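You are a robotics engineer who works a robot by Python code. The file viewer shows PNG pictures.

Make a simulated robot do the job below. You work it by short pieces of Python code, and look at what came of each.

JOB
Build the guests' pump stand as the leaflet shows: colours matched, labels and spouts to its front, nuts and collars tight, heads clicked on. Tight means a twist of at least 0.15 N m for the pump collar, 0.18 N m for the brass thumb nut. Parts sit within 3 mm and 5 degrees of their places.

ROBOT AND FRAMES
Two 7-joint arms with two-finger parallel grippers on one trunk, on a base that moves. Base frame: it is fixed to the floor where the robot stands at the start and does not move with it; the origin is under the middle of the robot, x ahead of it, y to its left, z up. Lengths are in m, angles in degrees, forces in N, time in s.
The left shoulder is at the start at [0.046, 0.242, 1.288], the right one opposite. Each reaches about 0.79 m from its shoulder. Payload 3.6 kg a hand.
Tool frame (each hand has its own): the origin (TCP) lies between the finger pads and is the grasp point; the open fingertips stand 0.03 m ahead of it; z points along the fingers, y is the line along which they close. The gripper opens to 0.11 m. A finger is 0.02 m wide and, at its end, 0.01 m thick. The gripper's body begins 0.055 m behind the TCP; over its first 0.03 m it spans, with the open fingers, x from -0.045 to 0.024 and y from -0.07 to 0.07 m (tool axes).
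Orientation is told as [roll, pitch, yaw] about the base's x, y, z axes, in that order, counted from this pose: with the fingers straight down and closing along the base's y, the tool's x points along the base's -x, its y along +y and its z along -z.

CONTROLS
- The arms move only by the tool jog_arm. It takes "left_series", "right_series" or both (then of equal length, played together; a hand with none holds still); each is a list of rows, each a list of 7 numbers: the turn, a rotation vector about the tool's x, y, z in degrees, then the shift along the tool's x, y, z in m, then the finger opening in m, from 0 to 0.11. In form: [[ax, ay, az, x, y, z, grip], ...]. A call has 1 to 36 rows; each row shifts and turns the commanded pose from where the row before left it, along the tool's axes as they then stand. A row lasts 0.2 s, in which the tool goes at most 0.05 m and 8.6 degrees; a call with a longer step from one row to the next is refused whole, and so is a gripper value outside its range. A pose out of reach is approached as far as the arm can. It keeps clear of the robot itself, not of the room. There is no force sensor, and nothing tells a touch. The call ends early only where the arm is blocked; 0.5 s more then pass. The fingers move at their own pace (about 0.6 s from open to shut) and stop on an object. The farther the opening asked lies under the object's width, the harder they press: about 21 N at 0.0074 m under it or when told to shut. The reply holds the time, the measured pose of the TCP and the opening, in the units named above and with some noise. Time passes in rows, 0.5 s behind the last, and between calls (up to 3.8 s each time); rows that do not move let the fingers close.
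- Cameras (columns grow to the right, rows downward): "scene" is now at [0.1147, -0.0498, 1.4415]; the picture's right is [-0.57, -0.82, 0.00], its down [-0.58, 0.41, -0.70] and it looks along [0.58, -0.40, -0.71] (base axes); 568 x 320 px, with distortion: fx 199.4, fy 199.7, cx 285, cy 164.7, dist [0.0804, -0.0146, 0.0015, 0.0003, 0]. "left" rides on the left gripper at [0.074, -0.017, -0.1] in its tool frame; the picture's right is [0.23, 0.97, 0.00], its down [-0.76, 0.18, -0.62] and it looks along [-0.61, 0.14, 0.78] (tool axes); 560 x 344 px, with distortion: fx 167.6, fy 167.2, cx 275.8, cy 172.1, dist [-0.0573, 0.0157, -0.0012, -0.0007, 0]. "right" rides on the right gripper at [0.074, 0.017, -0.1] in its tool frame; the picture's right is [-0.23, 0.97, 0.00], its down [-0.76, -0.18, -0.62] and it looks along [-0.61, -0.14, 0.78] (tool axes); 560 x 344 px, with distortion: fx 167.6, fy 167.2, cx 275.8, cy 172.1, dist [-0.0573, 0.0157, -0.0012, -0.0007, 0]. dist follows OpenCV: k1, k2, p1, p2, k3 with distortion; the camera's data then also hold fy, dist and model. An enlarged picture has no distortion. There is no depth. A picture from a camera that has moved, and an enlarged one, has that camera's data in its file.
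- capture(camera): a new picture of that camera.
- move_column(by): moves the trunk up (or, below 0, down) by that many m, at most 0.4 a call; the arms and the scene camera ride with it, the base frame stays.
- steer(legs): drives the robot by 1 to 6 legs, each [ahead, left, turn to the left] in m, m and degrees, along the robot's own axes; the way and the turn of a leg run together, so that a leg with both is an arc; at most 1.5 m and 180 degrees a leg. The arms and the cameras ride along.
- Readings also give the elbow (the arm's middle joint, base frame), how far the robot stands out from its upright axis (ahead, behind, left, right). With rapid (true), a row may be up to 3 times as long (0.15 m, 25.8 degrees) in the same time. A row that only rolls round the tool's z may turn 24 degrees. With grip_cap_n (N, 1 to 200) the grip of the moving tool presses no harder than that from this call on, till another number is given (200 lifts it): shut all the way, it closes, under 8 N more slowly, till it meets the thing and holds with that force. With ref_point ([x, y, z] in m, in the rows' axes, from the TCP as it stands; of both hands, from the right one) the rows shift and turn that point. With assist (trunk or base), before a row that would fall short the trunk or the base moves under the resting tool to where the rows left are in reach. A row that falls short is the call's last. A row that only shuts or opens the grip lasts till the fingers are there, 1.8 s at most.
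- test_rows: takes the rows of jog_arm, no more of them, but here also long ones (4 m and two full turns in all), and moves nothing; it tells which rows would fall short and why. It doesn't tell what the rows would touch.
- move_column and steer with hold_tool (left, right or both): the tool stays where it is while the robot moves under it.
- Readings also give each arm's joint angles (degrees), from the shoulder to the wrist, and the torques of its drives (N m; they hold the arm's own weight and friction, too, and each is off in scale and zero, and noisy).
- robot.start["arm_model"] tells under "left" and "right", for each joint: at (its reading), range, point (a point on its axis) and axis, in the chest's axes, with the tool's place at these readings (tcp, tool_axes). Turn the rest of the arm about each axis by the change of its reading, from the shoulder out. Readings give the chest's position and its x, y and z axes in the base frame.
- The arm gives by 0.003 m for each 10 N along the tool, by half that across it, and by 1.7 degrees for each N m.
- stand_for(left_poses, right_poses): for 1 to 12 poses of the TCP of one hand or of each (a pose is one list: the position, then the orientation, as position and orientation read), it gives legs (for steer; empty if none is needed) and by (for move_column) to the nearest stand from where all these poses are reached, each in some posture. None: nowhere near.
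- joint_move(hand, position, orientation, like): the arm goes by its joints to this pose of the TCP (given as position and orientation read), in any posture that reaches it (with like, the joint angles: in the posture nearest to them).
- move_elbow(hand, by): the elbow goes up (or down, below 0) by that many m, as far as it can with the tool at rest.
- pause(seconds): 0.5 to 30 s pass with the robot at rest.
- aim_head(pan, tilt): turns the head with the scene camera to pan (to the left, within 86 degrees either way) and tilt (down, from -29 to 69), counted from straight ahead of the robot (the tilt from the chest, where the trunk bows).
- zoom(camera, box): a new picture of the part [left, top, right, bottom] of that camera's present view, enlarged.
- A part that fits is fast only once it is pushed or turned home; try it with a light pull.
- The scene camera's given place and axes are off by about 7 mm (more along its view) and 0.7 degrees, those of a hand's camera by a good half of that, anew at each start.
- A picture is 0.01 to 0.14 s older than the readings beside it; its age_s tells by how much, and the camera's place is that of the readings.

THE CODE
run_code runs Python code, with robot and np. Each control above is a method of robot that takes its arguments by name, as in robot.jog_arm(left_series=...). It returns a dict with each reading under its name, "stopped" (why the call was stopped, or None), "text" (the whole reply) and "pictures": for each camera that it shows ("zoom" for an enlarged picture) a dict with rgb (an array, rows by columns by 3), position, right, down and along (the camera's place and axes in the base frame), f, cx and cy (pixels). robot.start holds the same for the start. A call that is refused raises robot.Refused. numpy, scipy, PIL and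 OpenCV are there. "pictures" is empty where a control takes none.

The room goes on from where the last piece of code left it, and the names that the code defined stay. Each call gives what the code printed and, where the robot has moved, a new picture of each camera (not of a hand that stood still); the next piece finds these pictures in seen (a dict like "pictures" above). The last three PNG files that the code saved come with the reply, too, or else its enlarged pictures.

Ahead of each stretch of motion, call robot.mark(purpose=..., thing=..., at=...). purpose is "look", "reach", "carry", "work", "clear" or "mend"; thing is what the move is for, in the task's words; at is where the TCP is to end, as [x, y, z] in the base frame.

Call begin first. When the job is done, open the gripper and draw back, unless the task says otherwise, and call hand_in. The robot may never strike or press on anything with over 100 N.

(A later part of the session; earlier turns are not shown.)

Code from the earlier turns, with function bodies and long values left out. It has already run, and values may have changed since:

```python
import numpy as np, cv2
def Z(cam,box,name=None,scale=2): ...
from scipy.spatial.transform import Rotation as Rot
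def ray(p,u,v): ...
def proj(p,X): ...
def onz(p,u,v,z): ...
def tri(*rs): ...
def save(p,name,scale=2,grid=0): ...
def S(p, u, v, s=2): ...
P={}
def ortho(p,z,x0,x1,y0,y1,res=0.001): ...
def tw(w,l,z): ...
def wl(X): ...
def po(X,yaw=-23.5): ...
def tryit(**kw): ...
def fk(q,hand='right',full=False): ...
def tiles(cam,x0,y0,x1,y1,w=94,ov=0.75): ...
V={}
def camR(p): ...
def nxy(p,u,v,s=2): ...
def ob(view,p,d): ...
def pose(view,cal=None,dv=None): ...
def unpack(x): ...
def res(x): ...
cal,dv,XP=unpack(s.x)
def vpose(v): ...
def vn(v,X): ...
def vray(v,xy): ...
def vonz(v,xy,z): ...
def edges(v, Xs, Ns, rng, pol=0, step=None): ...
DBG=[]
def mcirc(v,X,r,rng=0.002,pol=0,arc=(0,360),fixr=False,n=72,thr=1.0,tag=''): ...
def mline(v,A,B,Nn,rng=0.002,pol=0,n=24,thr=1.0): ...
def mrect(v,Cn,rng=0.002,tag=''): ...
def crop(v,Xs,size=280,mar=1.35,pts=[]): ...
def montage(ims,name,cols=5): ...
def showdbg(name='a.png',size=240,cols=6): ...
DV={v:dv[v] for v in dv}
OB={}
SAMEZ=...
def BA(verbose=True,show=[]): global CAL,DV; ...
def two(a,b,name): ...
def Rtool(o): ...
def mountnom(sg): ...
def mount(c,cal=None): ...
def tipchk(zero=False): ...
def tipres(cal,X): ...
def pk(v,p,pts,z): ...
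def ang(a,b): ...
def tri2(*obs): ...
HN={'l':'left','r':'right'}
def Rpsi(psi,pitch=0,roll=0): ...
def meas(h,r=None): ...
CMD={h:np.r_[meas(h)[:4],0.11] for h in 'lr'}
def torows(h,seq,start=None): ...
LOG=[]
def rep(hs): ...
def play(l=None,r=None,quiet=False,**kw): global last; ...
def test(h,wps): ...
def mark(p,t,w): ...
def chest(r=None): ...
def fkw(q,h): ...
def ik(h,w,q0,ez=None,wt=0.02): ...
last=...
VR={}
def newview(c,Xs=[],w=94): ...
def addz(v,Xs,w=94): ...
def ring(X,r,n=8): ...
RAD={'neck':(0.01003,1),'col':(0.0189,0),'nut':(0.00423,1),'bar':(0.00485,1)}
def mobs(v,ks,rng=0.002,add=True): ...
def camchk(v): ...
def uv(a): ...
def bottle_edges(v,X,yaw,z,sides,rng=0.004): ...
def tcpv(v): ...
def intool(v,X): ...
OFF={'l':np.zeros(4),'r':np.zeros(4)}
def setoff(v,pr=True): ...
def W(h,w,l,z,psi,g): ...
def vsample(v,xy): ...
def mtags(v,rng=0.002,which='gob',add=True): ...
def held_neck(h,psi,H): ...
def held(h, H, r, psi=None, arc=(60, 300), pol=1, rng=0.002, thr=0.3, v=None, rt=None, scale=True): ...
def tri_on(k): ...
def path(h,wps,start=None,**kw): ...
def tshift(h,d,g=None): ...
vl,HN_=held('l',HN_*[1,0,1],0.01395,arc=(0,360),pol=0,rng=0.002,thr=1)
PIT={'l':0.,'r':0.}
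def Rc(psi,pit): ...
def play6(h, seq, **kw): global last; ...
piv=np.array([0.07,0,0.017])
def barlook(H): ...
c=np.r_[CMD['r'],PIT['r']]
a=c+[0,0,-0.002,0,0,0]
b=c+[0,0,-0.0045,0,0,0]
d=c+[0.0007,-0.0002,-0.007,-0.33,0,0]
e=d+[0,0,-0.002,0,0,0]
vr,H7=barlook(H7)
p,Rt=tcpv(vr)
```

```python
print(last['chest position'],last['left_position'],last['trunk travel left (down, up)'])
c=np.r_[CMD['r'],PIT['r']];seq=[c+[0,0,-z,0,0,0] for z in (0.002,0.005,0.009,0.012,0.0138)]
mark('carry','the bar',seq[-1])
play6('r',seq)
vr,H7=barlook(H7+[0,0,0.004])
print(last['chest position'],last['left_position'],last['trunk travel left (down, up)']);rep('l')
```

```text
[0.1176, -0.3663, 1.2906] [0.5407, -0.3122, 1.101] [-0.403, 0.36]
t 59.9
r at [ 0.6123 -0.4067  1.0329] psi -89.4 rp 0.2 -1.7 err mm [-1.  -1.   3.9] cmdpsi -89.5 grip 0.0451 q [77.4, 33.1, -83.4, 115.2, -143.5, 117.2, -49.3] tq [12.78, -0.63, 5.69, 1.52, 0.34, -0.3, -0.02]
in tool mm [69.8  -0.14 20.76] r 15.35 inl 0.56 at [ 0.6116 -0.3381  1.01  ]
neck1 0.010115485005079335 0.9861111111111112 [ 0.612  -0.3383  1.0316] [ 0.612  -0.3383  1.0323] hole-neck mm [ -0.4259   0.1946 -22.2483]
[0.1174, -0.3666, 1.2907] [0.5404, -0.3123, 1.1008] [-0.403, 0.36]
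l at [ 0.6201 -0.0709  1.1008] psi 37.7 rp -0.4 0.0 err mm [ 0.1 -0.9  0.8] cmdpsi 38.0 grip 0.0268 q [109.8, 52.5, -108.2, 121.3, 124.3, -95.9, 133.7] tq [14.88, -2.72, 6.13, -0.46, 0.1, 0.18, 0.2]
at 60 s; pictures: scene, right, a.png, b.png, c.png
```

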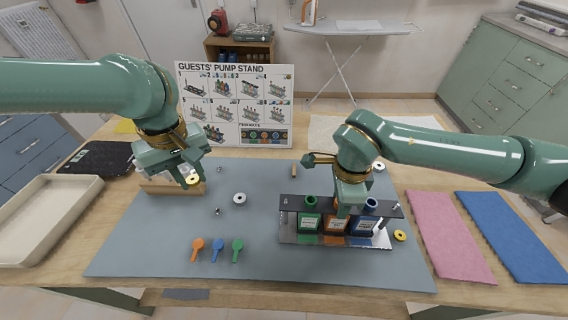

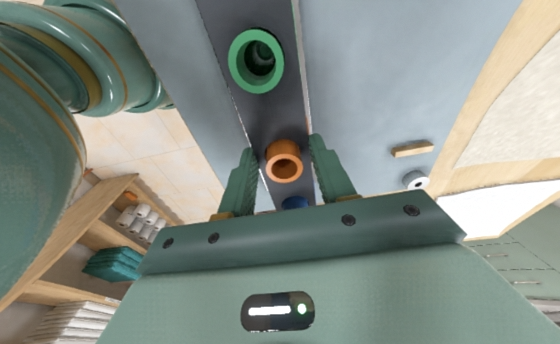

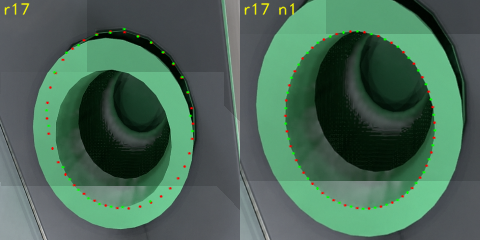

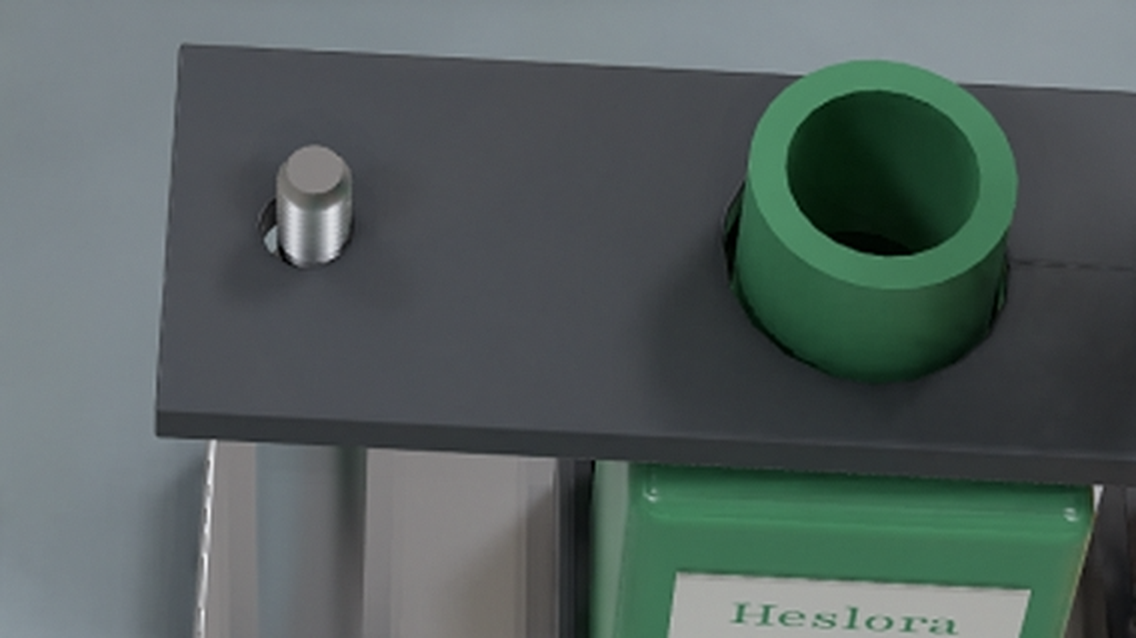

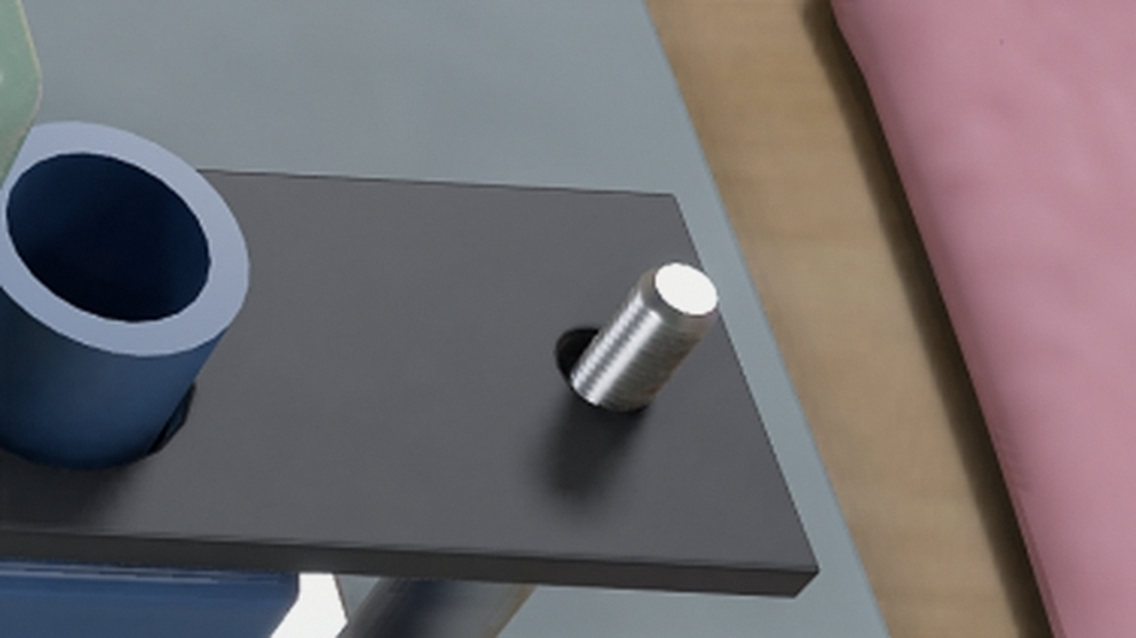

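```python
def torows(h,seq,start=None):
    c=np.array(CMD[h] if start is None else start);c=np.r_[c[:5],PIT[h]] if len(c)==5 else c;rows=[]
    for q in seq:
        q=np.r_[q[:5],c[5]] if len(q)==5 else np.array(q)
        R0,R1=Rc(c[3],c[5]),Rc(q[3],q[5]);rv=Rot.from_matrix(R0.T@R1).as_rotvec(degrees=True);rv[np.abs(rv)<1e-9]=0;sh=R0.T@(tw(*q[:3])-tw(*c[:3]));sh[np.abs(sh)<1e-12]=0
        rows.append([float(x) for x in np.r_[rv,sh,np.clip(q[4],0,.11)]]);c=q
    return rows
def play(l=None,r=None,quiet=False,**kw):
    global last
    sq={h:np.array(s) for h,s in (('l',l),('r',r)) if s is not None};n=max(len(s) for s in sq.values())
    for h in sq:
        if sq[h].shape[1]==5:sq[h]=np.c_[sq[h],np.full(len(sq[h]),PIT[h])]
        sq[h]=np.vstack([sq[h]]+[sq[h][-1:]]*(n-len(sq[h])))
    k=int(np.ceil(n/36));m=int(np.ceil(n/k))
    for i in range(0,n,m):
        last=robot.jog_arm(**{HN[h]+'_series':torows(h,s[i:i+m]) for h,s in sq.items()},**kw)
        for h,s in sq.items():CMD[h]=s[i:i+m][-1][:5].copy();PIT[h]=float(s[i:i+m][-1][5])
        LOG.append(({h:CMD[h].copy() for h in CMD},{k:v for k,v in last.items() if k!='pictures'}))
        if last['stopped']:print('STOPPED',last['stopped']);print(last['text']);rep(sq);return False
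    if not quiet:print('t',last['time'],'rows',n);rep(sq)
    return True
def setoff(v,pr=True,pit=None):
    h=v[0];p,R=tcpv(v);c=VR[v][1][h];e=wl(Rot.from_matrix(R@Rc(c[3],PIT[h] if pit is None else pit).T).as_rotvec(degrees=True));OFF[h]=np.r_[wl(p)-c[:3],e[2]]
    if pr:print(v,'true-cmd mm',(OFF[h][:3]*1000).round(2),'deg',e.round(2))
def withpit(seq,p0,p1,i0=0,i1=None):
    seq=np.array(seq);i1=i1 or len(seq)-1;return np.c_[seq,np.interp(np.arange(len(seq)),[i0,i1],[p0,p1])]
def delay(h,seq,n):
    seq=np.array(seq);c=np.r_[CMD[h],PIT[h]][:seq.shape[1]];return np.vstack([np.tile(c,(n,1)),seq])
c=CMD['r'].copy();n=wl(XP['nutR']);TILT=9
ax=wl(Rc(-90,TILT)@[0,0,1]);print(ax)
s0=[c+[0,0,0.003,0,0.054],c+[0,0,0.005,0,0.054]]
hv=n+[0,0,0.017]-ax*0.10
sr=np.vstack([s0,path('r',[[c[0],c[1],1.085,c[3],0.054],[hv[0],hv[1]-.005,1.085,-90,0.044],[hv[0],hv[1],hv[2],-90,0.044]],blend=[0.02,0.03],start=s0[-1])])
sr=withpit(sr,PIT['r'],TILT,4,len(sr)-3)
tl=[0.6141,-0.2772,1.087,38,0]
sl=path('l',[[0.6141,-0.25,1.10,38,0],tl],v=0.03,blend=0.02);sl=delay('l',sl,max(0,len(sr)-len(sl)+1))
print(hv,len(sr),len(sl))
assert ax[1]>0
mark('clear','the bar',sr[-1])
play(r=sr[:6],quiet=True) if 0 else None
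mark('carry','brass thumb nut',tl)
play(l=sl,r=sr)
vs=newview('s');mobs(vs,['g','o','b'],add=False);vl,HN_=held('l',HN_,0.01395,arc=(0,360),pol=0,rng=0.001,thr=1)
showdbg();pl=Z('left',[140,20,340,180],'b.png');ps=Z('scene',[265,180,415,264],'c.png')
```

```text
[-0.      0.1564 -0.9877]
[ 0.5937 -0.5963  1.0282] 12 13
t 63.0 rows 13
l at [ 0.614  -0.2776  1.0877] psi 37.7 rp 0.1 0.2 err mm [-0.1 -0.4  0.7] cmdpsi 38.0 grip 0.0268 q [107.6, 14.2, -106.5, 105.5, 125.4, -88.2, 152.0] tq [17.74, 0.8, 6.3, -0.6, 0.0, 0.28, 0.12]
r at [ 0.5944 -0.5972  1.0293] psi -89.9 rp 0.1 9.1 err mm [ 0.7 -0.9  1.1] cmdpsi -90.0 grip 0.0441 q [68.9, 72.9, -75.4, 121.9, -123.5, 94.4, -71.1] tq [10.28, 3.05, 7.04, 1.25, 0.15, -0.07, 0.02]
s11 g True [18.5 51.8 18.4 51.9] [1.0, 1.0, 1.0, 1.0] [-0.07  0.11 -0.  ]
s11 o True [18.8 52.2 18.7 52.5] [1.0, 1.0, 1.0, 1.0] [-0.09 -0.03  0.  ]
s11 b True [18.5 52.2 18.6 52.2] [1.0, 1.0, 1.0, 1.0] [-0.07  0.01 -0.  ]
in tool mm [-0.27  0.26 14.37] r 13.95 inl 0.83 at [ 0.6125 -0.2766  1.0716]
at 63 s; pictures: scene, right, left, a.png, b.png, c.png
```

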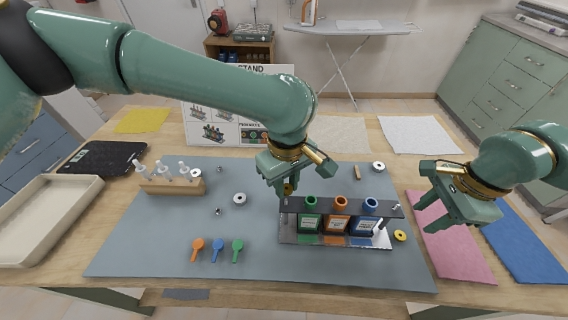

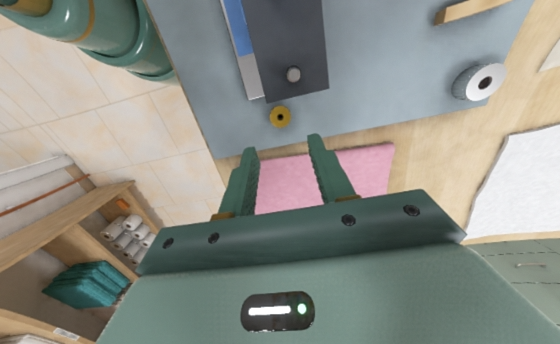

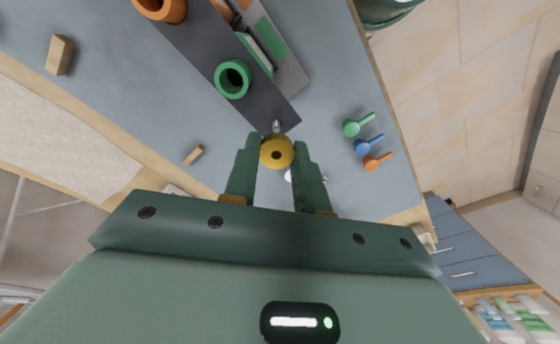

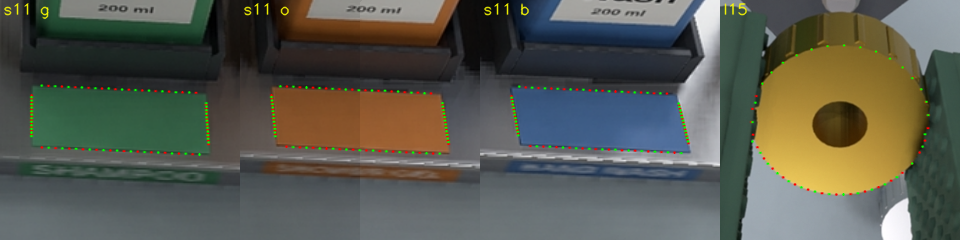

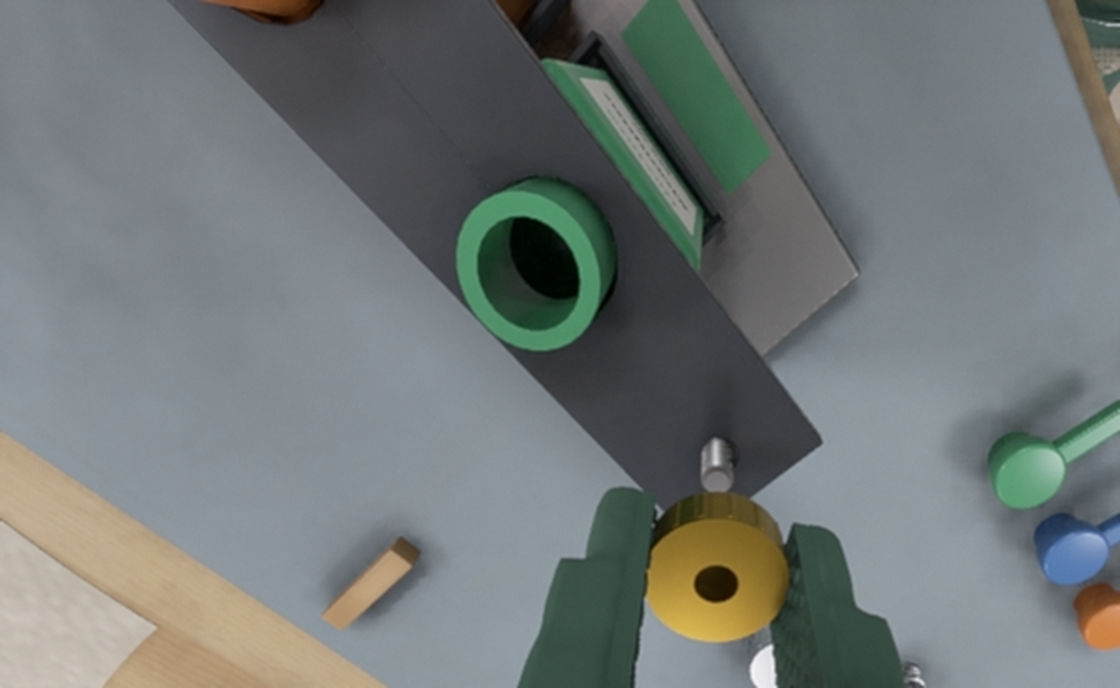

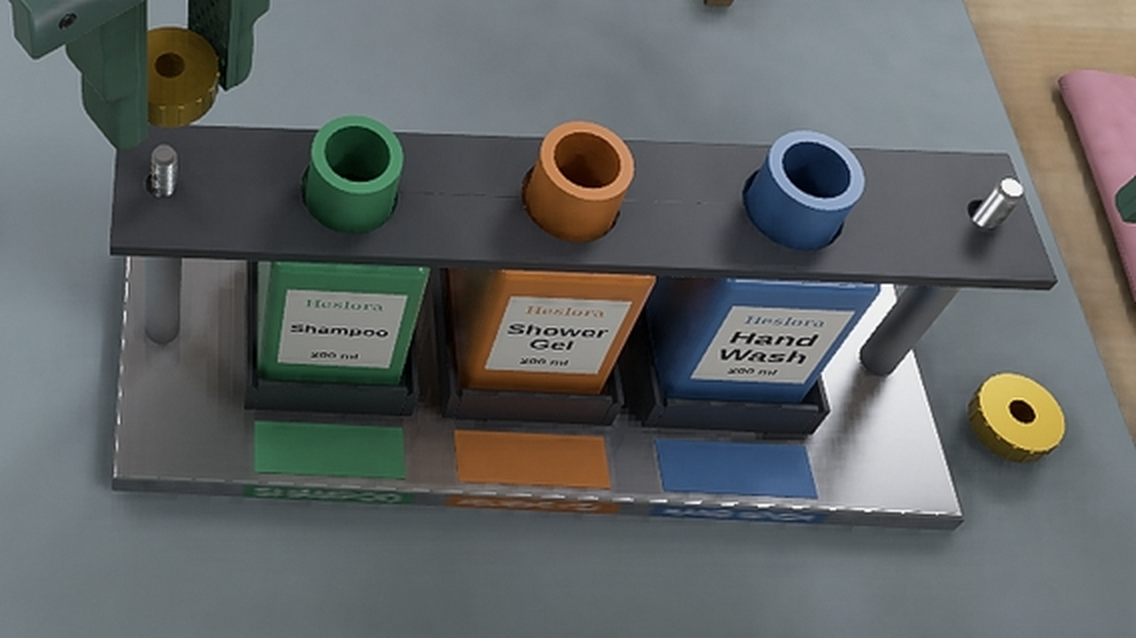

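```python
for i in '123':XP['neck'+i+'b']=XP['neck'+i].copy()
SAMEZ.append(['neck1b','neck2b','neck3b'])
RAD['post']=(0.00303,0)
mobs(vs,['neck1b','neck2b','neck3b','postR','postL','nutR','colR','colM'],0.0015);mtags(vs)
mobs(vl,['neck1b','g'],0.002);mobs(vl,['neck2b'],0.002)
vr=newview('r');mobs(vr,['nutR','colR'],0.003)
showdbg()
pl=Z('left',[255,105,300,145],'b.png');pr=Z('right',[262,55,325,100],'c.png')
```

```text
s11 neck1b r 10.07 inl 1.00 [-0.02  0.21  0.  ]
s11 neck2b r 10.06 inl 1.00 [-0.03  0.06  0.  ]
s11 neck3b r 10.07 inl 1.00 [-0.36  0.06  0.  ]
s11 postR r 3.03 inl 1.00 [ 0.15 -0.19  0.  ]
s11 postL r 2.99 inl 0.79 [-0.29 -0.06  0.  ]
s11 nutR r 4.27 inl 1.00 [-0.   -0.03  0.  ]
s11 colR r 19.04 inl 1.00 [ 0.28 -0.06  0.  ]
s11 colM r 18.97 inl 1.00 [ 0.03 -0.16  0.  ]
s11 g True [18.5 51.8 18.4 51.9] [1.0, 1.0, 1.0, 1.0] [-0.07  0.11 -0.  ]
s11 o True [18.8 52.2 18.7 52.5] [1.0, 1.0, 1.0, 1.0] [-0.09 -0.03  0.  ]
s11 b True [18.5 52.2 18.6 52.2] [1.0, 1.0, 1.0, 1.0] [-0.07  0.01 -0.  ]
l15 neck1b r 9.96 inl 1.00 [-1.18  1.94  0.  ]
l15 g True [17.9 51.6 17.8 51.6] [1.0, 1.0, 1.0, 1.0] [-0.88  1.35 -0.  ]
l15 neck2b r 9.94 inl 0.33 [-1.21  2.67  0.  ]
r18 nutR r 4.31 inl 1.00 [-0.09 -0.94  0.  ]
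r18 colR r 19.03 inl 0.99 [ 0.64 -1.05  0.  ]
at 63 s; pictures: a.png, b.png, c.png
```

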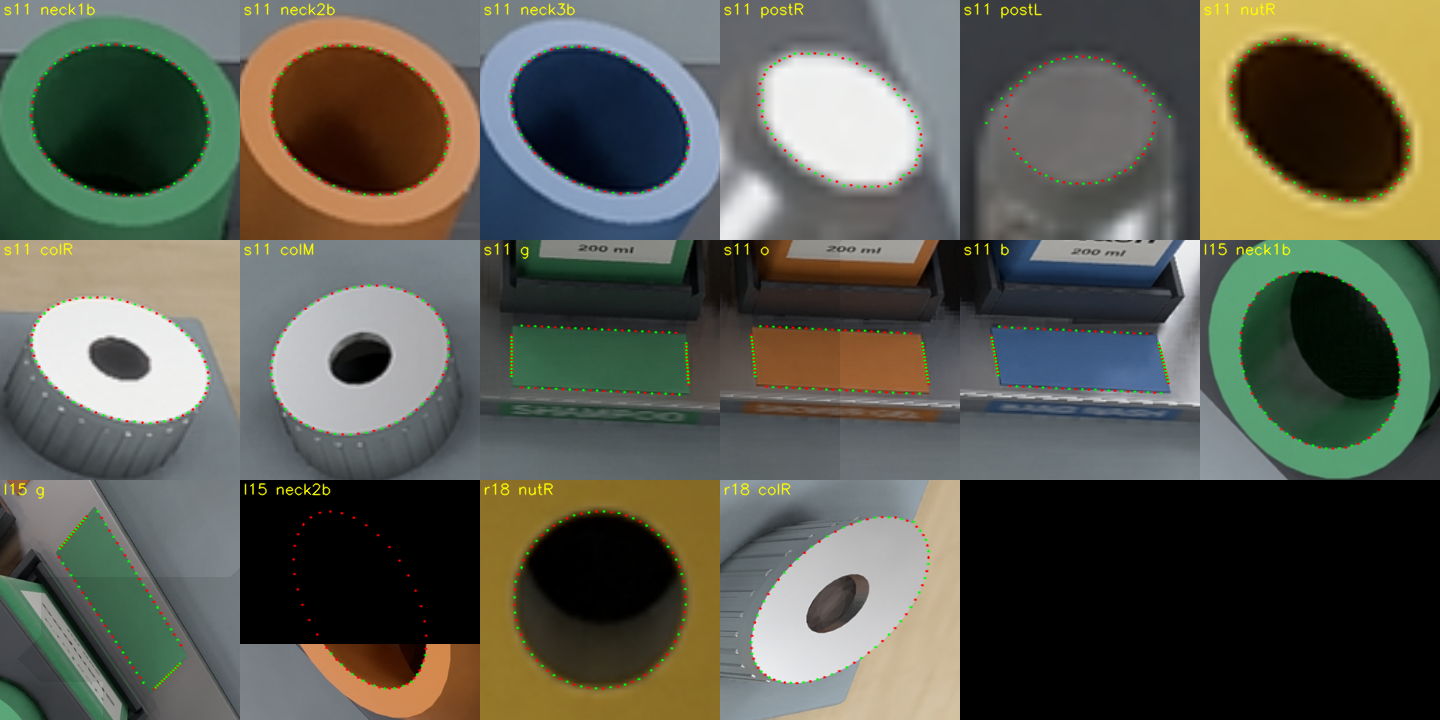

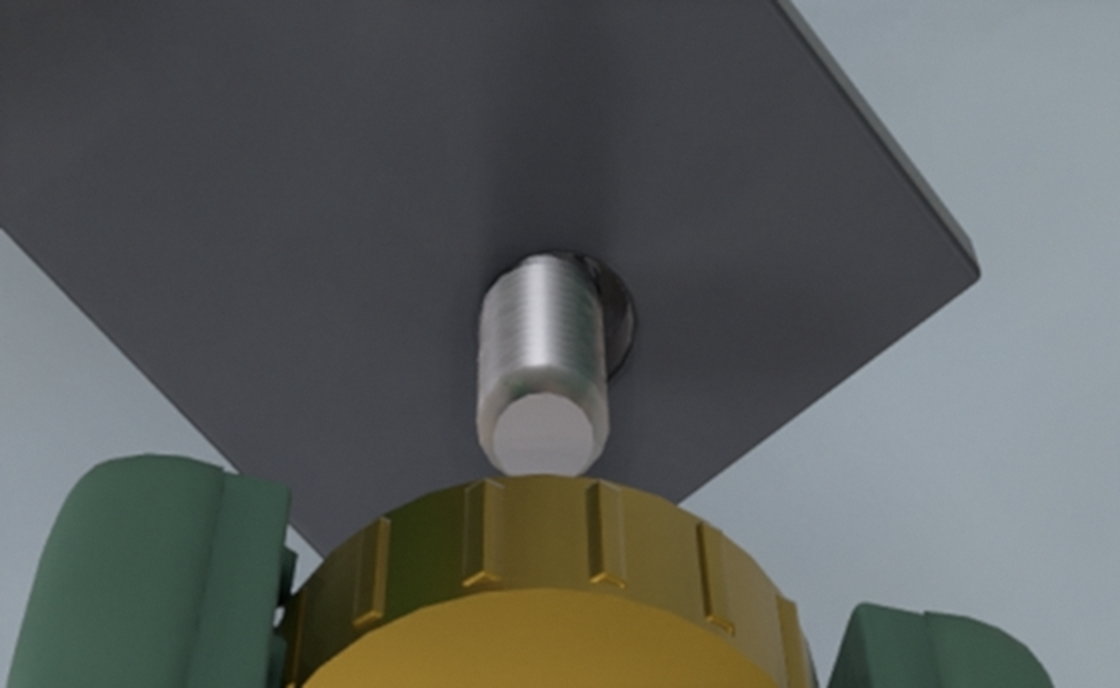

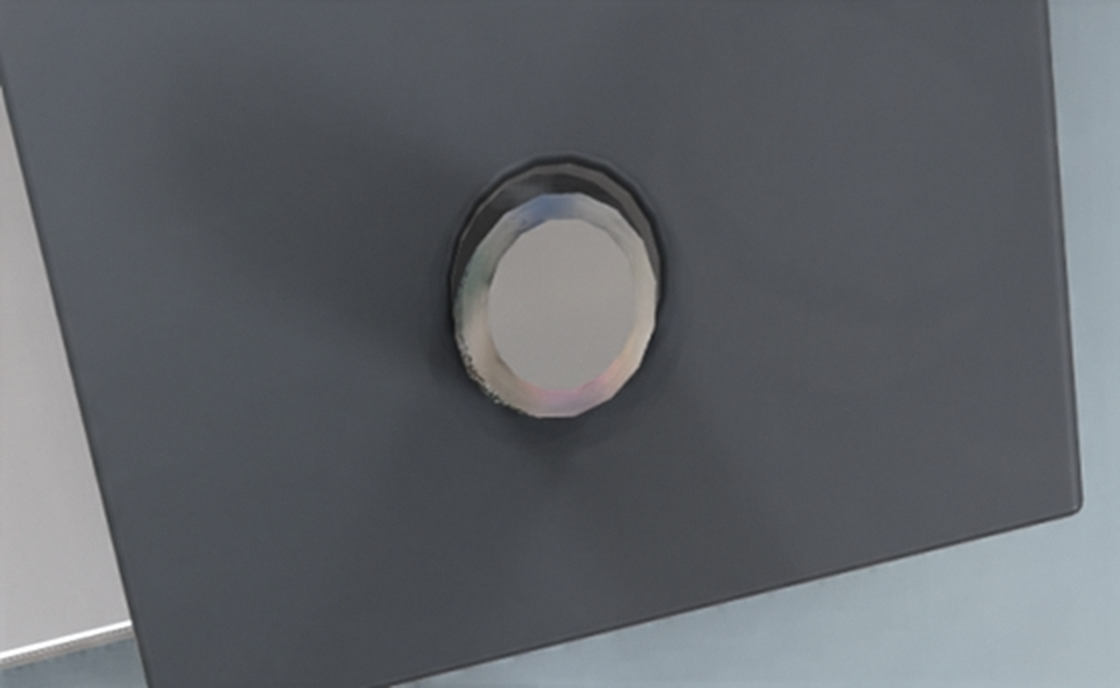

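```python
OB[vl,'postL']=(nxy(pl,543,438),0.0005);OB[vr,'postR']=(nxy(pr,560,304),0.0005)
for k in [('s0','postL'),('s0','postR'),('r0','postL'),('r0','postR'),('r1','postL'),('s1','postL')]:OB[k]=(OB[k][0],0.003)
BA(1,show=['postL','postR','neck1b','neck2b','neck3b','nutR']);setoff(vl);setoff(vr)
def locate(v,ks,rng=0.0025,pr=True):
    # refine this view's position from known circles (direction and size)
    DV[v]=np.zeros(6);ds=[];ws=[]
    for k in ks:
        r0,pol=LM[k];addz(v,ring(XP[k],r0+.004));t,_=vpose(v)
        if not V[v]:continue
        m=mcirc(v,XP[k],r0,rng,pol,thr=.3,tag=k)
        if m and m['inl']>0.6 and abs(m['r']/r0-1)<0.04:
            X=t+(m['X']-t)*r0/m['r'];u=(X-t)/np.linalg.norm(X-t);D=np.linalg.norm(X-t)
            Wm=(np.eye(3)-np.outer(u,u))/(0.0001+D*.0006)**2+np.outer(u,u)/(D*0.00003/r0+.0002)**2
            ds.append(XP[k]-X);ws.append(Wm)
            if pr:print(' ',k,'r %.2f inl %.2f'%(m['r']*1000,m['inl']),(wl(XP[k]-X)*1000).round(2))
        elif pr:print(' ',k,'no fit',m and (m['r'],m['inl']))
    A=np.eye(3)/0.0009**2+sum(ws);DV[v]=np.r_[0,0,0,np.linalg.solve(A,sum([w@d for w,d in zip(ws,ds)]))] if ws else np.zeros(6)
    return len(ws)
LM={'neck1b':(0.01006,1),'neck2b':(0.01006,1),'neck3b':(0.01006,1),'colM':(0.01897,0),'colR':(0.01897,0),'colL':(0.01897,0)}
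def aim(v,H,X):
    p,Rt=tcpv(v);e=wl(X-(p+Rt@H));print('target - part mm',(e*1000).round(2));return e
NB=HN_+[0,0,0.016]
e=aim(vl,NB,XP['postL'])
a=CMD['l']+[e[0],e[1],e[2]+0.003,0,0]
mark('carry','brass thumb nut',a)
play(l=path('l',[CMD['l']+[e[0],e[1],-0.01,0,0],a],v=0.012,vend=0.004,blend=.003))
vl=newview('l');locate(vl,['neck1b']);e=aim(vl,NB,XP['postL']);showdbg()
Z('left',[250,110,305,175],'b.png');Z('scene',[266,184,312,216],'c.png')
```

```text
rms 0.42 outliers []
s [0.26 0.3  0.05] [-0.53  1.9  -1.77] +- [0.04 0.04 0.04] [0.54 1.07 1.17]
r [ 0.34 -0.15  0.1 ] [-5.32 -0.55  0.72] +- [0.04 0.04 0.04] [0.16 0.88 1.11]
l [-0.63 -0.17  0.4 ] [ 0.08 -0.12  5.22] +- [0.04 0.04 0.04] [0.17 0.88 1.1 ]
postL [ 0.6136 -0.2771  1.0259] [0.25 0.23 1.41]
postR [ 0.613 -0.537  1.026] [0.27 0.3  1.4 ]
neck1b [ 0.6131 -0.3364  1.0306] [0.35 0.28 1.61]
nutR [ 0.5937 -0.5807  0.9119] [0.29 0.32 1.4 ]
l15 true-cmd mm [-0.78 -1.23  0.33] deg [ 0.01  0.12 -0.34]
r18 true-cmd mm [ 0.49 -0.12  1.33] deg [ 0.17 -0.12  0.11]
target - part mm [  0.33   1.   -31.11]
t 63.9 rows 3
l at [ 0.6132 -0.2768  1.0606] psi 37.7 rp 0.1 0.1 err mm [-1.2 -0.6  1.7] cmdpsi 38.0 grip 0.0268 q [104.4, 13.7, -108.2, 105.1, 120.9, -85.9, 151.8] tq [17.24, 0.02, 5.75, -0.05, -0.07, 0.32, 0.21]
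  neck1b r 10.10 inl 1.00 [-0.7  -1.76 -0.48]
target - part mm [-0.18  0.62 -2.39]
at 64 s; pictures: scene, left, a.png, b.png, c.png
```

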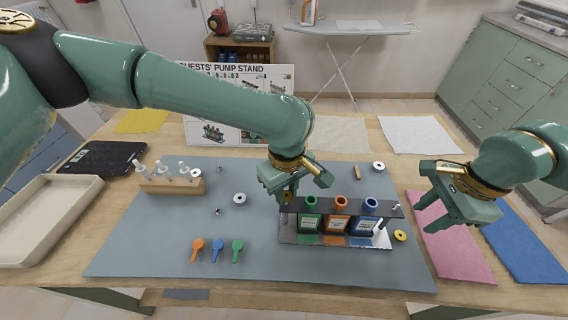

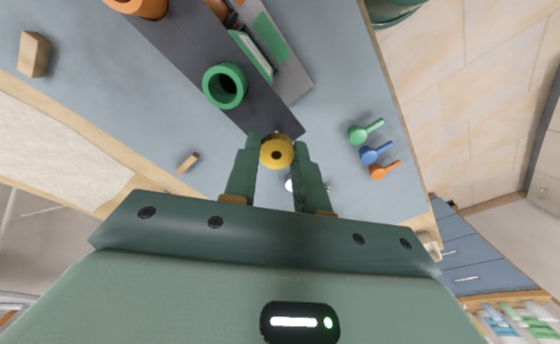

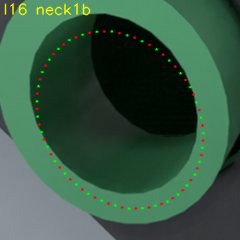

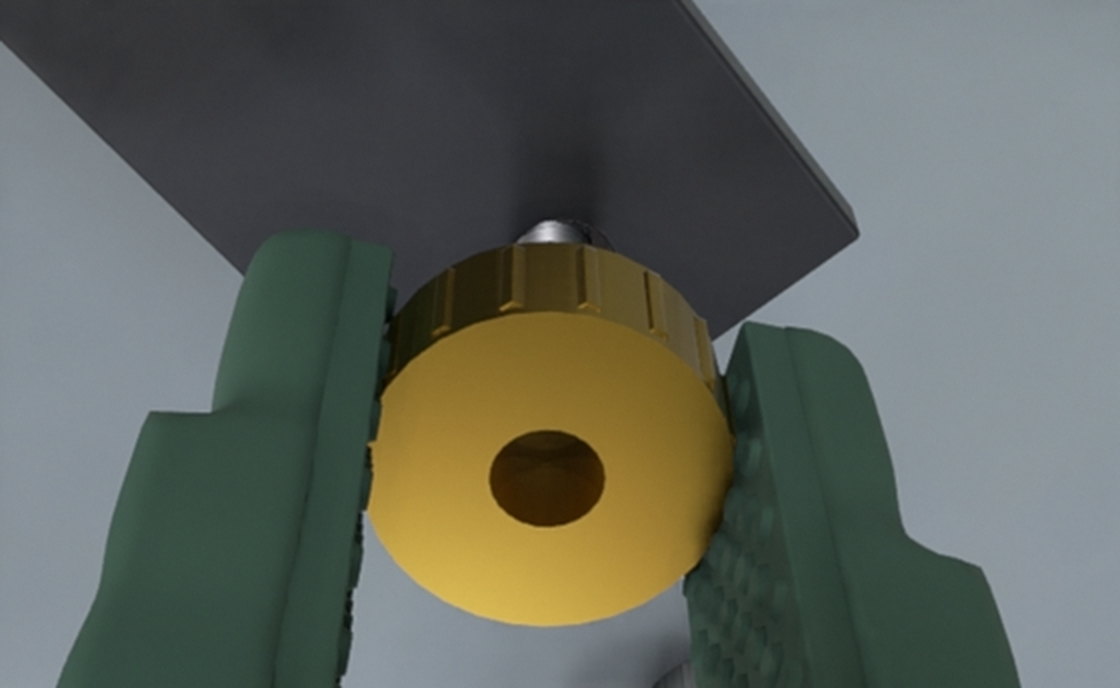

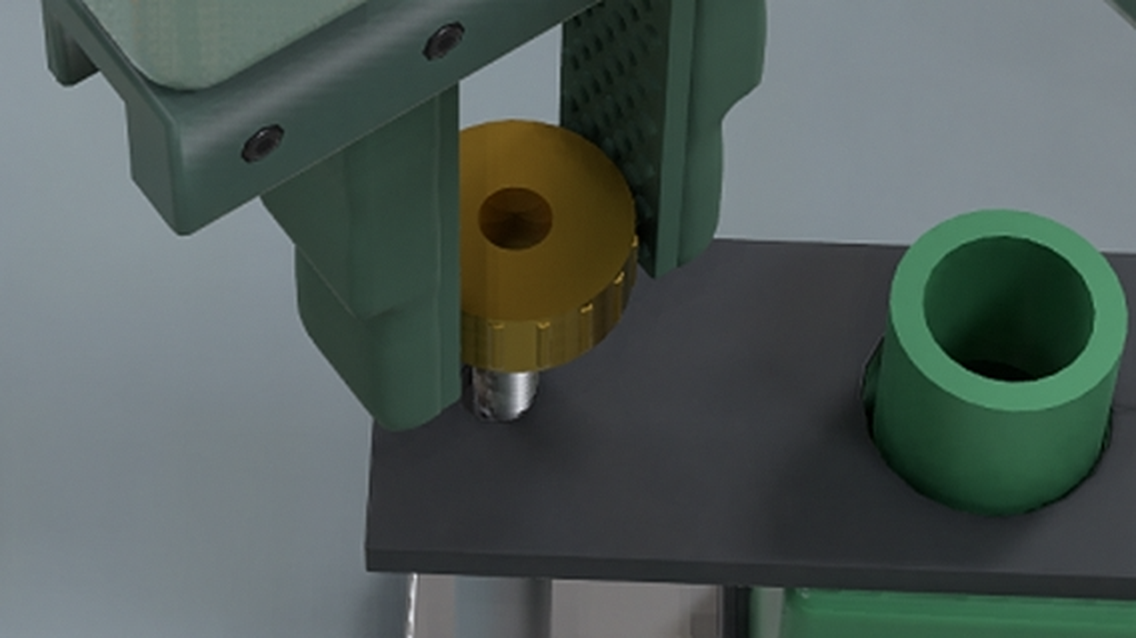

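```python
p,Rt=tcpv(vl);Xn=p+Rt@HN_
pl=Z('left',[250,110,305,175])
t,d=vray(vl,nxy(pl,552,243));d=d[0]
for hh in (0.012,0.014,0.016):
    X=t+d*(Xn[2]-hh-t[2])/d[2];print(hh,np.linalg.norm((X-Xn)[:2]))
vs=newview('s');locate(vs,['neck1b','neck2b','colM'],0.001);addz(vs,ring(Xn,.015))
m=mcirc(vs,Xn,0.0043,0.0015,1);print('scene',wl(m['X']),m['r'],m['inl'],'hand',wl(Xn),'post',wl(XP['postL']))
# heights of the other parts from their near bottom edge (scene view s0)
for k,r0,(u,v_) in [('colM',.01897,(666,230))]:
    t,d=vray('s0',nxy(P['s_mid'],u,v_));d=d[0]
    for hh in (0.016,0.018,0.02,0.022):
        X=t+d*(XP[k][2]-hh-t[2])/d[2];print(k,hh,np.linalg.norm((X-XP[k])[:2]))
DBG.clear()
```

```text
0.012 0.01349447644328451
0.014 0.01252819840753397
0.016 0.011562066012206194
  neck1b r 10.09 inl 1.00 [ 0.8   0.04 -1.01]
  neck2b r 10.05 inl 1.00 [ 0.17 -0.19  0.58]
  colM r 18.96 inl 1.00 [-0.11  0.1   0.29]
scene [ 0.614  -0.278   1.0442] 0.004320442254099972 1.0 hand [ 0.6138 -0.2776  1.0442] post [ 0.6136 -0.2771  1.0259]
colM 0.016 0.022351563086708433
colM 0.018 0.020310438970282604
colM 0.02 0.018270764875507273
colM 0.022 0.01623308739367211
at 64 s; pictures: 419_zoom.png, 421_zoom.png, 422_zoom.png
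```

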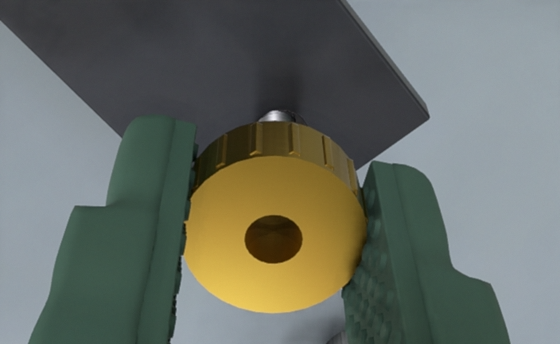

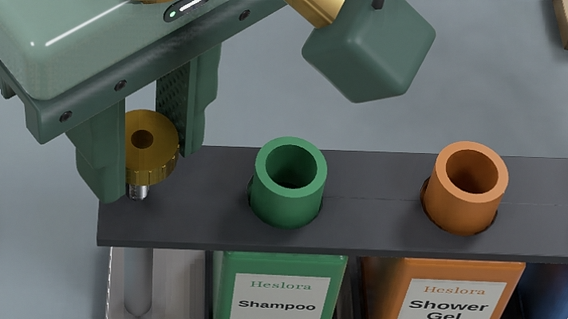

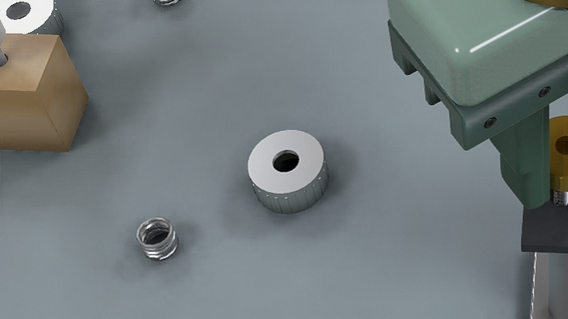

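```python
c=CMD['l'].copy();a=c+[-0.0002,0.0009,-0.001,0,0]
mark('work','brass thumb nut',a+[0,0,-0.005,0,0])
play(l=[a,a+[0,0,-0.0015,0,0],a+[0,0,-0.003,0,0],a+[0,0,-0.005,0,0]])
def nutlook(h,H,post,lms,pr=False):
    v=newview(h);n=locate(v,lms,pr=pr);_,H=held(h,H,0.01395,arc=(0,360),pol=0,rng=0.001,thr=1,v=v);p,Rt=tcpv(v);X=p+Rt@H
    print('  landmarks',n,'top over stud top %.2f'%((X-XP[post])[2]*1000),'off axis',(wl(X-XP[post])[:2]*1000).round(2),'tcp-cmd',((wl(p)-CMD[h][:3])*1000).round(2));return v,H
vl,HN_=nutlook('l',HN_,'postL',['neck1b']);showdbg();Z('left',[250,110,305,175],'b.png');Z('scene',[266,184,312,216],'c.png')
```

```text
t 65.0 rows 4
l at [ 0.6132 -0.2758  1.0549] psi 37.7 rp 0.1 0.2 err mm [-1.  -0.5  2. ] cmdpsi 38.0 grip 0.0268 q [103.8, 13.9, -108.6, 105.2, 120.0, -85.5, 151.7] tq [16.94, -0.87, 5.53, 0.04, 0.07, 0.24, 0.2]
in tool mm [-0.17  0.17 14.54] r 13.95 inl 0.81 at [ 0.6136 -0.2761  1.0391]
  landmarks 1 top over stud top 13.22 off axis [-0.07  0.91] tcp-cmd [-0.67 -1.08  0.72]
at 65 s; pictures: scene, left, a.png, b.png, c.png
```

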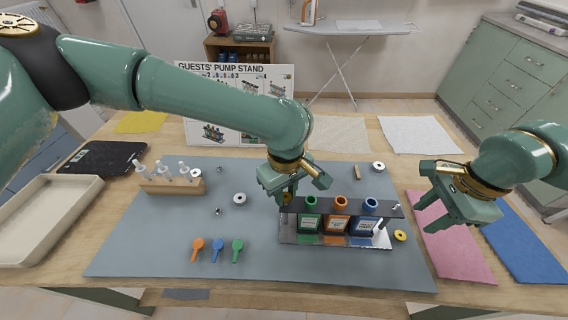

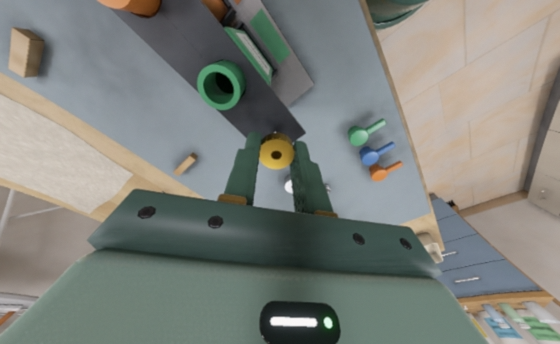

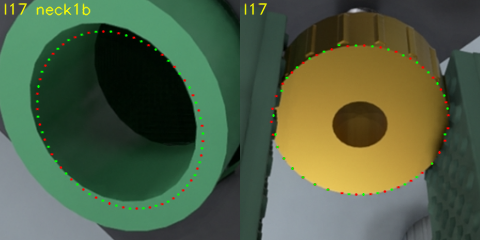

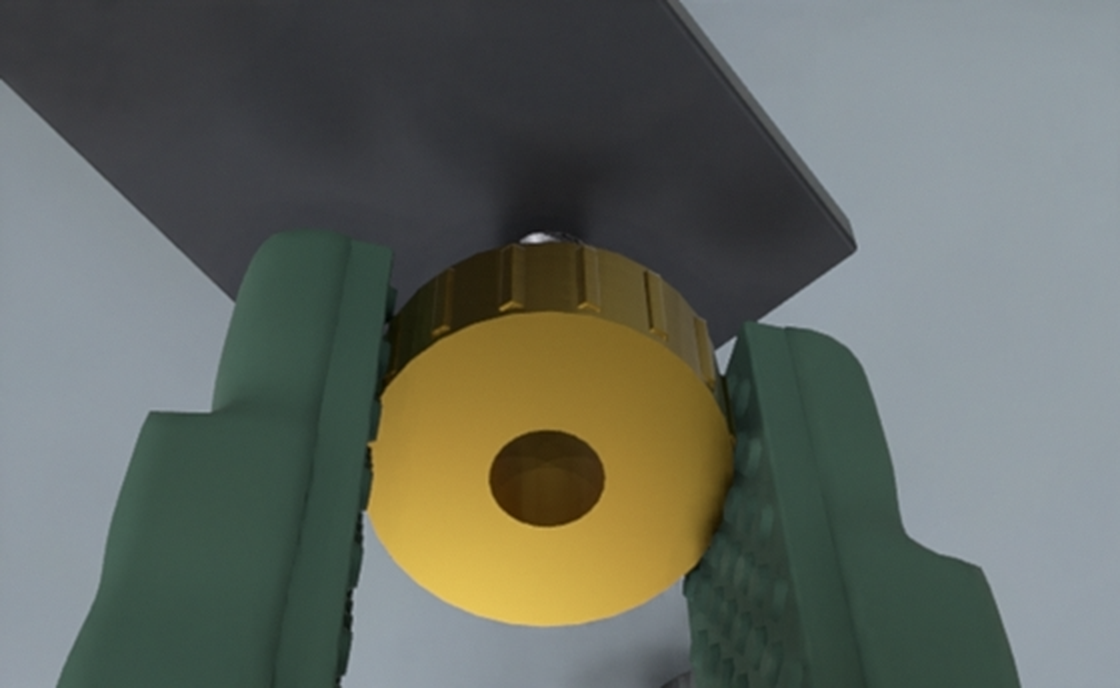

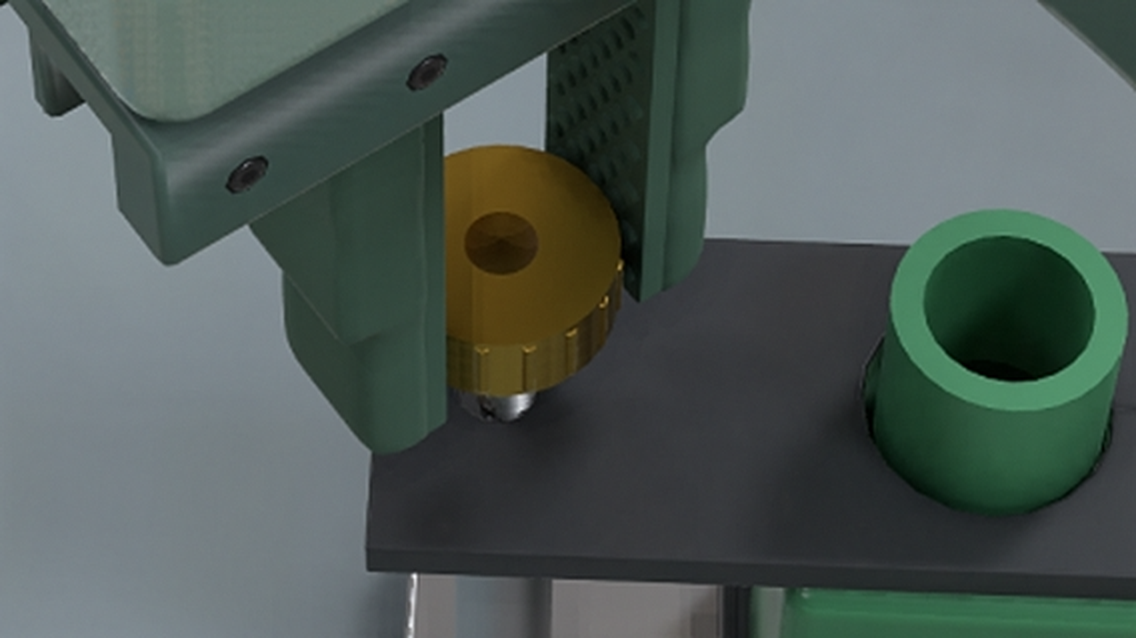

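```python
c=CMD['l'].copy();a=c+[0,-0.0006,-0.0015,0,0]
mark('work','brass thumb nut',a+[0,0,-0.003,0,0])
play(l=[a,a+[0,0,-0.0015,0,0],a+[0,0,-0.003,0,0]])
vl,HN_=nutlook('l',HN_,'postL',['neck1b']);DBG.clear();Z('scene',[266,184,312,216],'c.png')
```

```text
t 66.2 rows 3
l at [ 0.614  -0.2756  1.049 ] psi 37.7 rp 0.1 0.1 err mm [-0.2  0.3  0.6] cmdpsi 38.0 grip 0.0268 q [103.3, 13.8, -108.8, 105.2, 119.2, -85.1, 151.8] tq [17.16, -0.65, 6.03, -0.25, 0.18, 0.18, 0.21]
in tool mm [-0.1   0.15 14.42] r 13.95 inl 0.81 at [ 0.6133 -0.2764  1.0351]
  landmarks 1 top over stud top 9.26 off axis [-0.34  0.64] tcp-cmd [-0.94 -0.69  1.14]
at 66 s; pictures: scene, left, c.png
```

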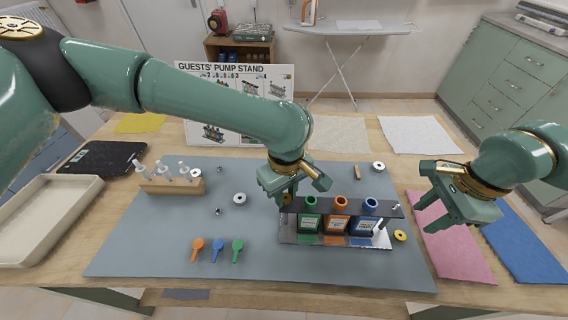

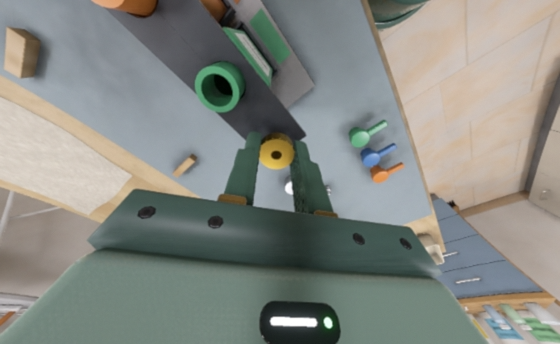

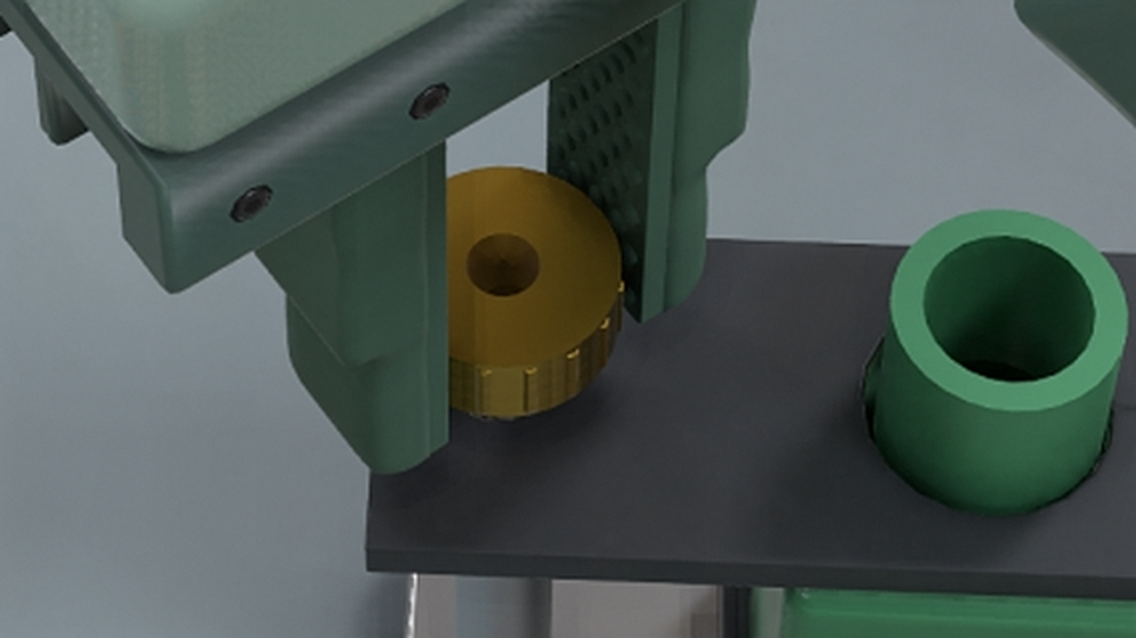

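```python
c=CMD['l'].copy();a=c+[0.0002,-0.0004,-0.0015,0,0]
mark('work','brass thumb nut',a+[0,0,-0.003,0,0])
play(l=[a,a+[0,0,-0.0015,0,0],a+[0,0,-0.003,0,0]])
vl,HN_=nutlook('l',HN_,'postL',['neck1b']);DBG.clear();Z('scene',[266,184,312,216],'c.png')
```

```text
t 67.1 rows 3
l at [ 0.6137 -0.276   1.0449] psi 37.7 rp 0.2 0.1 err mm [-0.7  0.3  1. ] cmdpsi 38.0 grip 0.0268 q [102.7, 13.6, -109.1, 104.7, 118.7, -84.9, 151.5] tq [16.9, -0.25, 5.76, -0.89, 0.0, 0.23, 0.11]
in tool mm [-0.17  0.17 14.56] r 13.95 inl 0.81 at [ 0.6143 -0.2768  1.03  ]
  landmarks 1 top over stud top 4.17 off axis [0.63 0.27] tcp-cmd [-0.17 -0.73  0.69]
at 67 s; pictures: scene, left, c.png
```

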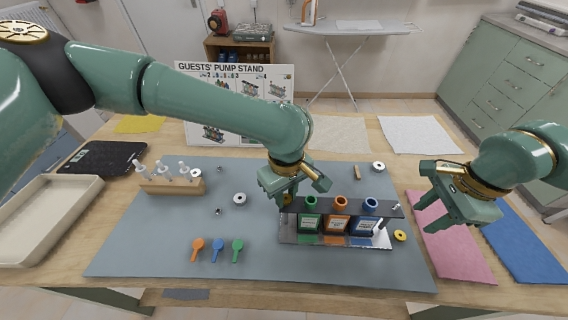

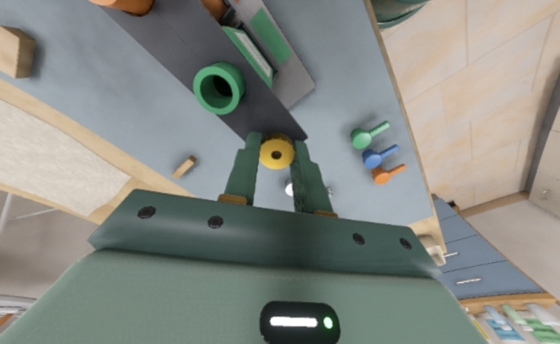

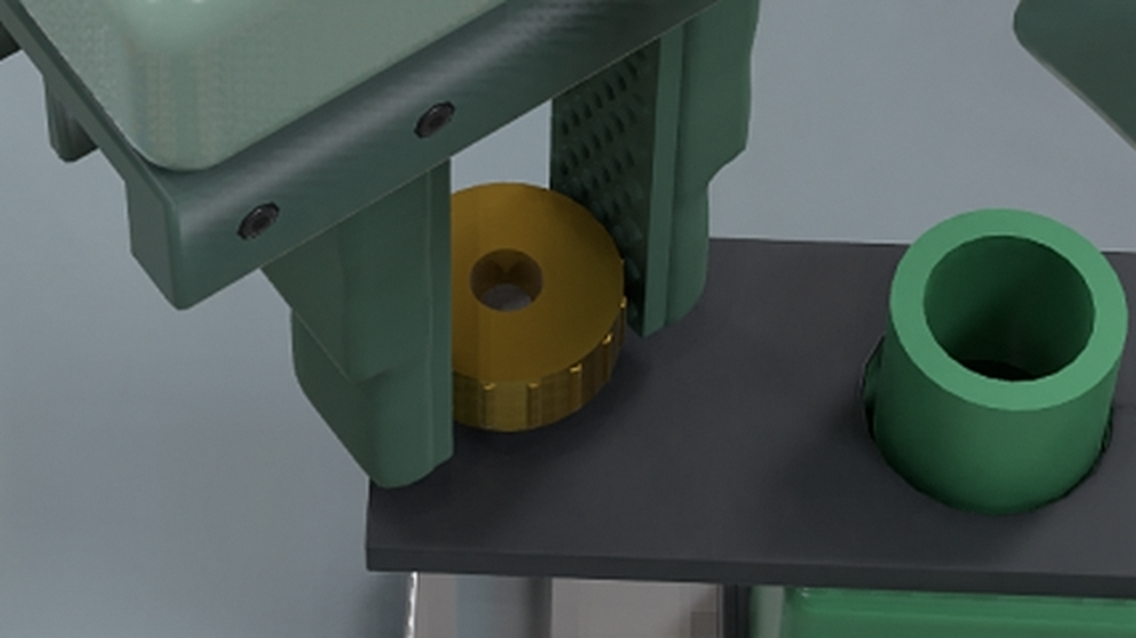

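```python
c=CMD['l'].copy();a=c+[-0.0002,-0.0001,-0.0015,0,0]
mark('work','brass thumb nut',a+[0,0,-0.003,0,0])
play(l=[a,a+[0,0,-0.0015,0,0],a+[0,0,-0.003,0,0]])
vl,HN_=nutlook('l',HN_,'postL',['neck1b']);DBG.clear();Z('scene',[266,184,312,216],'c.png')
```

```text
t 67.7 rows 3
l at [ 0.6136 -0.2761  1.0439] psi 37.7 rp 0.1 0.1 err mm [-0.6  0.3  4.5] cmdpsi 38.0 grip 0.0268 q [102.5, 13.5, -109.2, 104.6, 118.4, -84.8, 151.6] tq [14.54, -1.49, 4.84, -0.43, -0.08, 0.39, 0.02]
in tool mm [-0.06  0.15 14.54] r 13.95 inl 0.82 at [ 0.614  -0.2769  1.0287]
  landmarks 1 top over stud top 2.84 off axis [0.31 0.14] tcp-cmd [-0.22 -0.69  3.84]
at 68 s; pictures: scene, c.png
```

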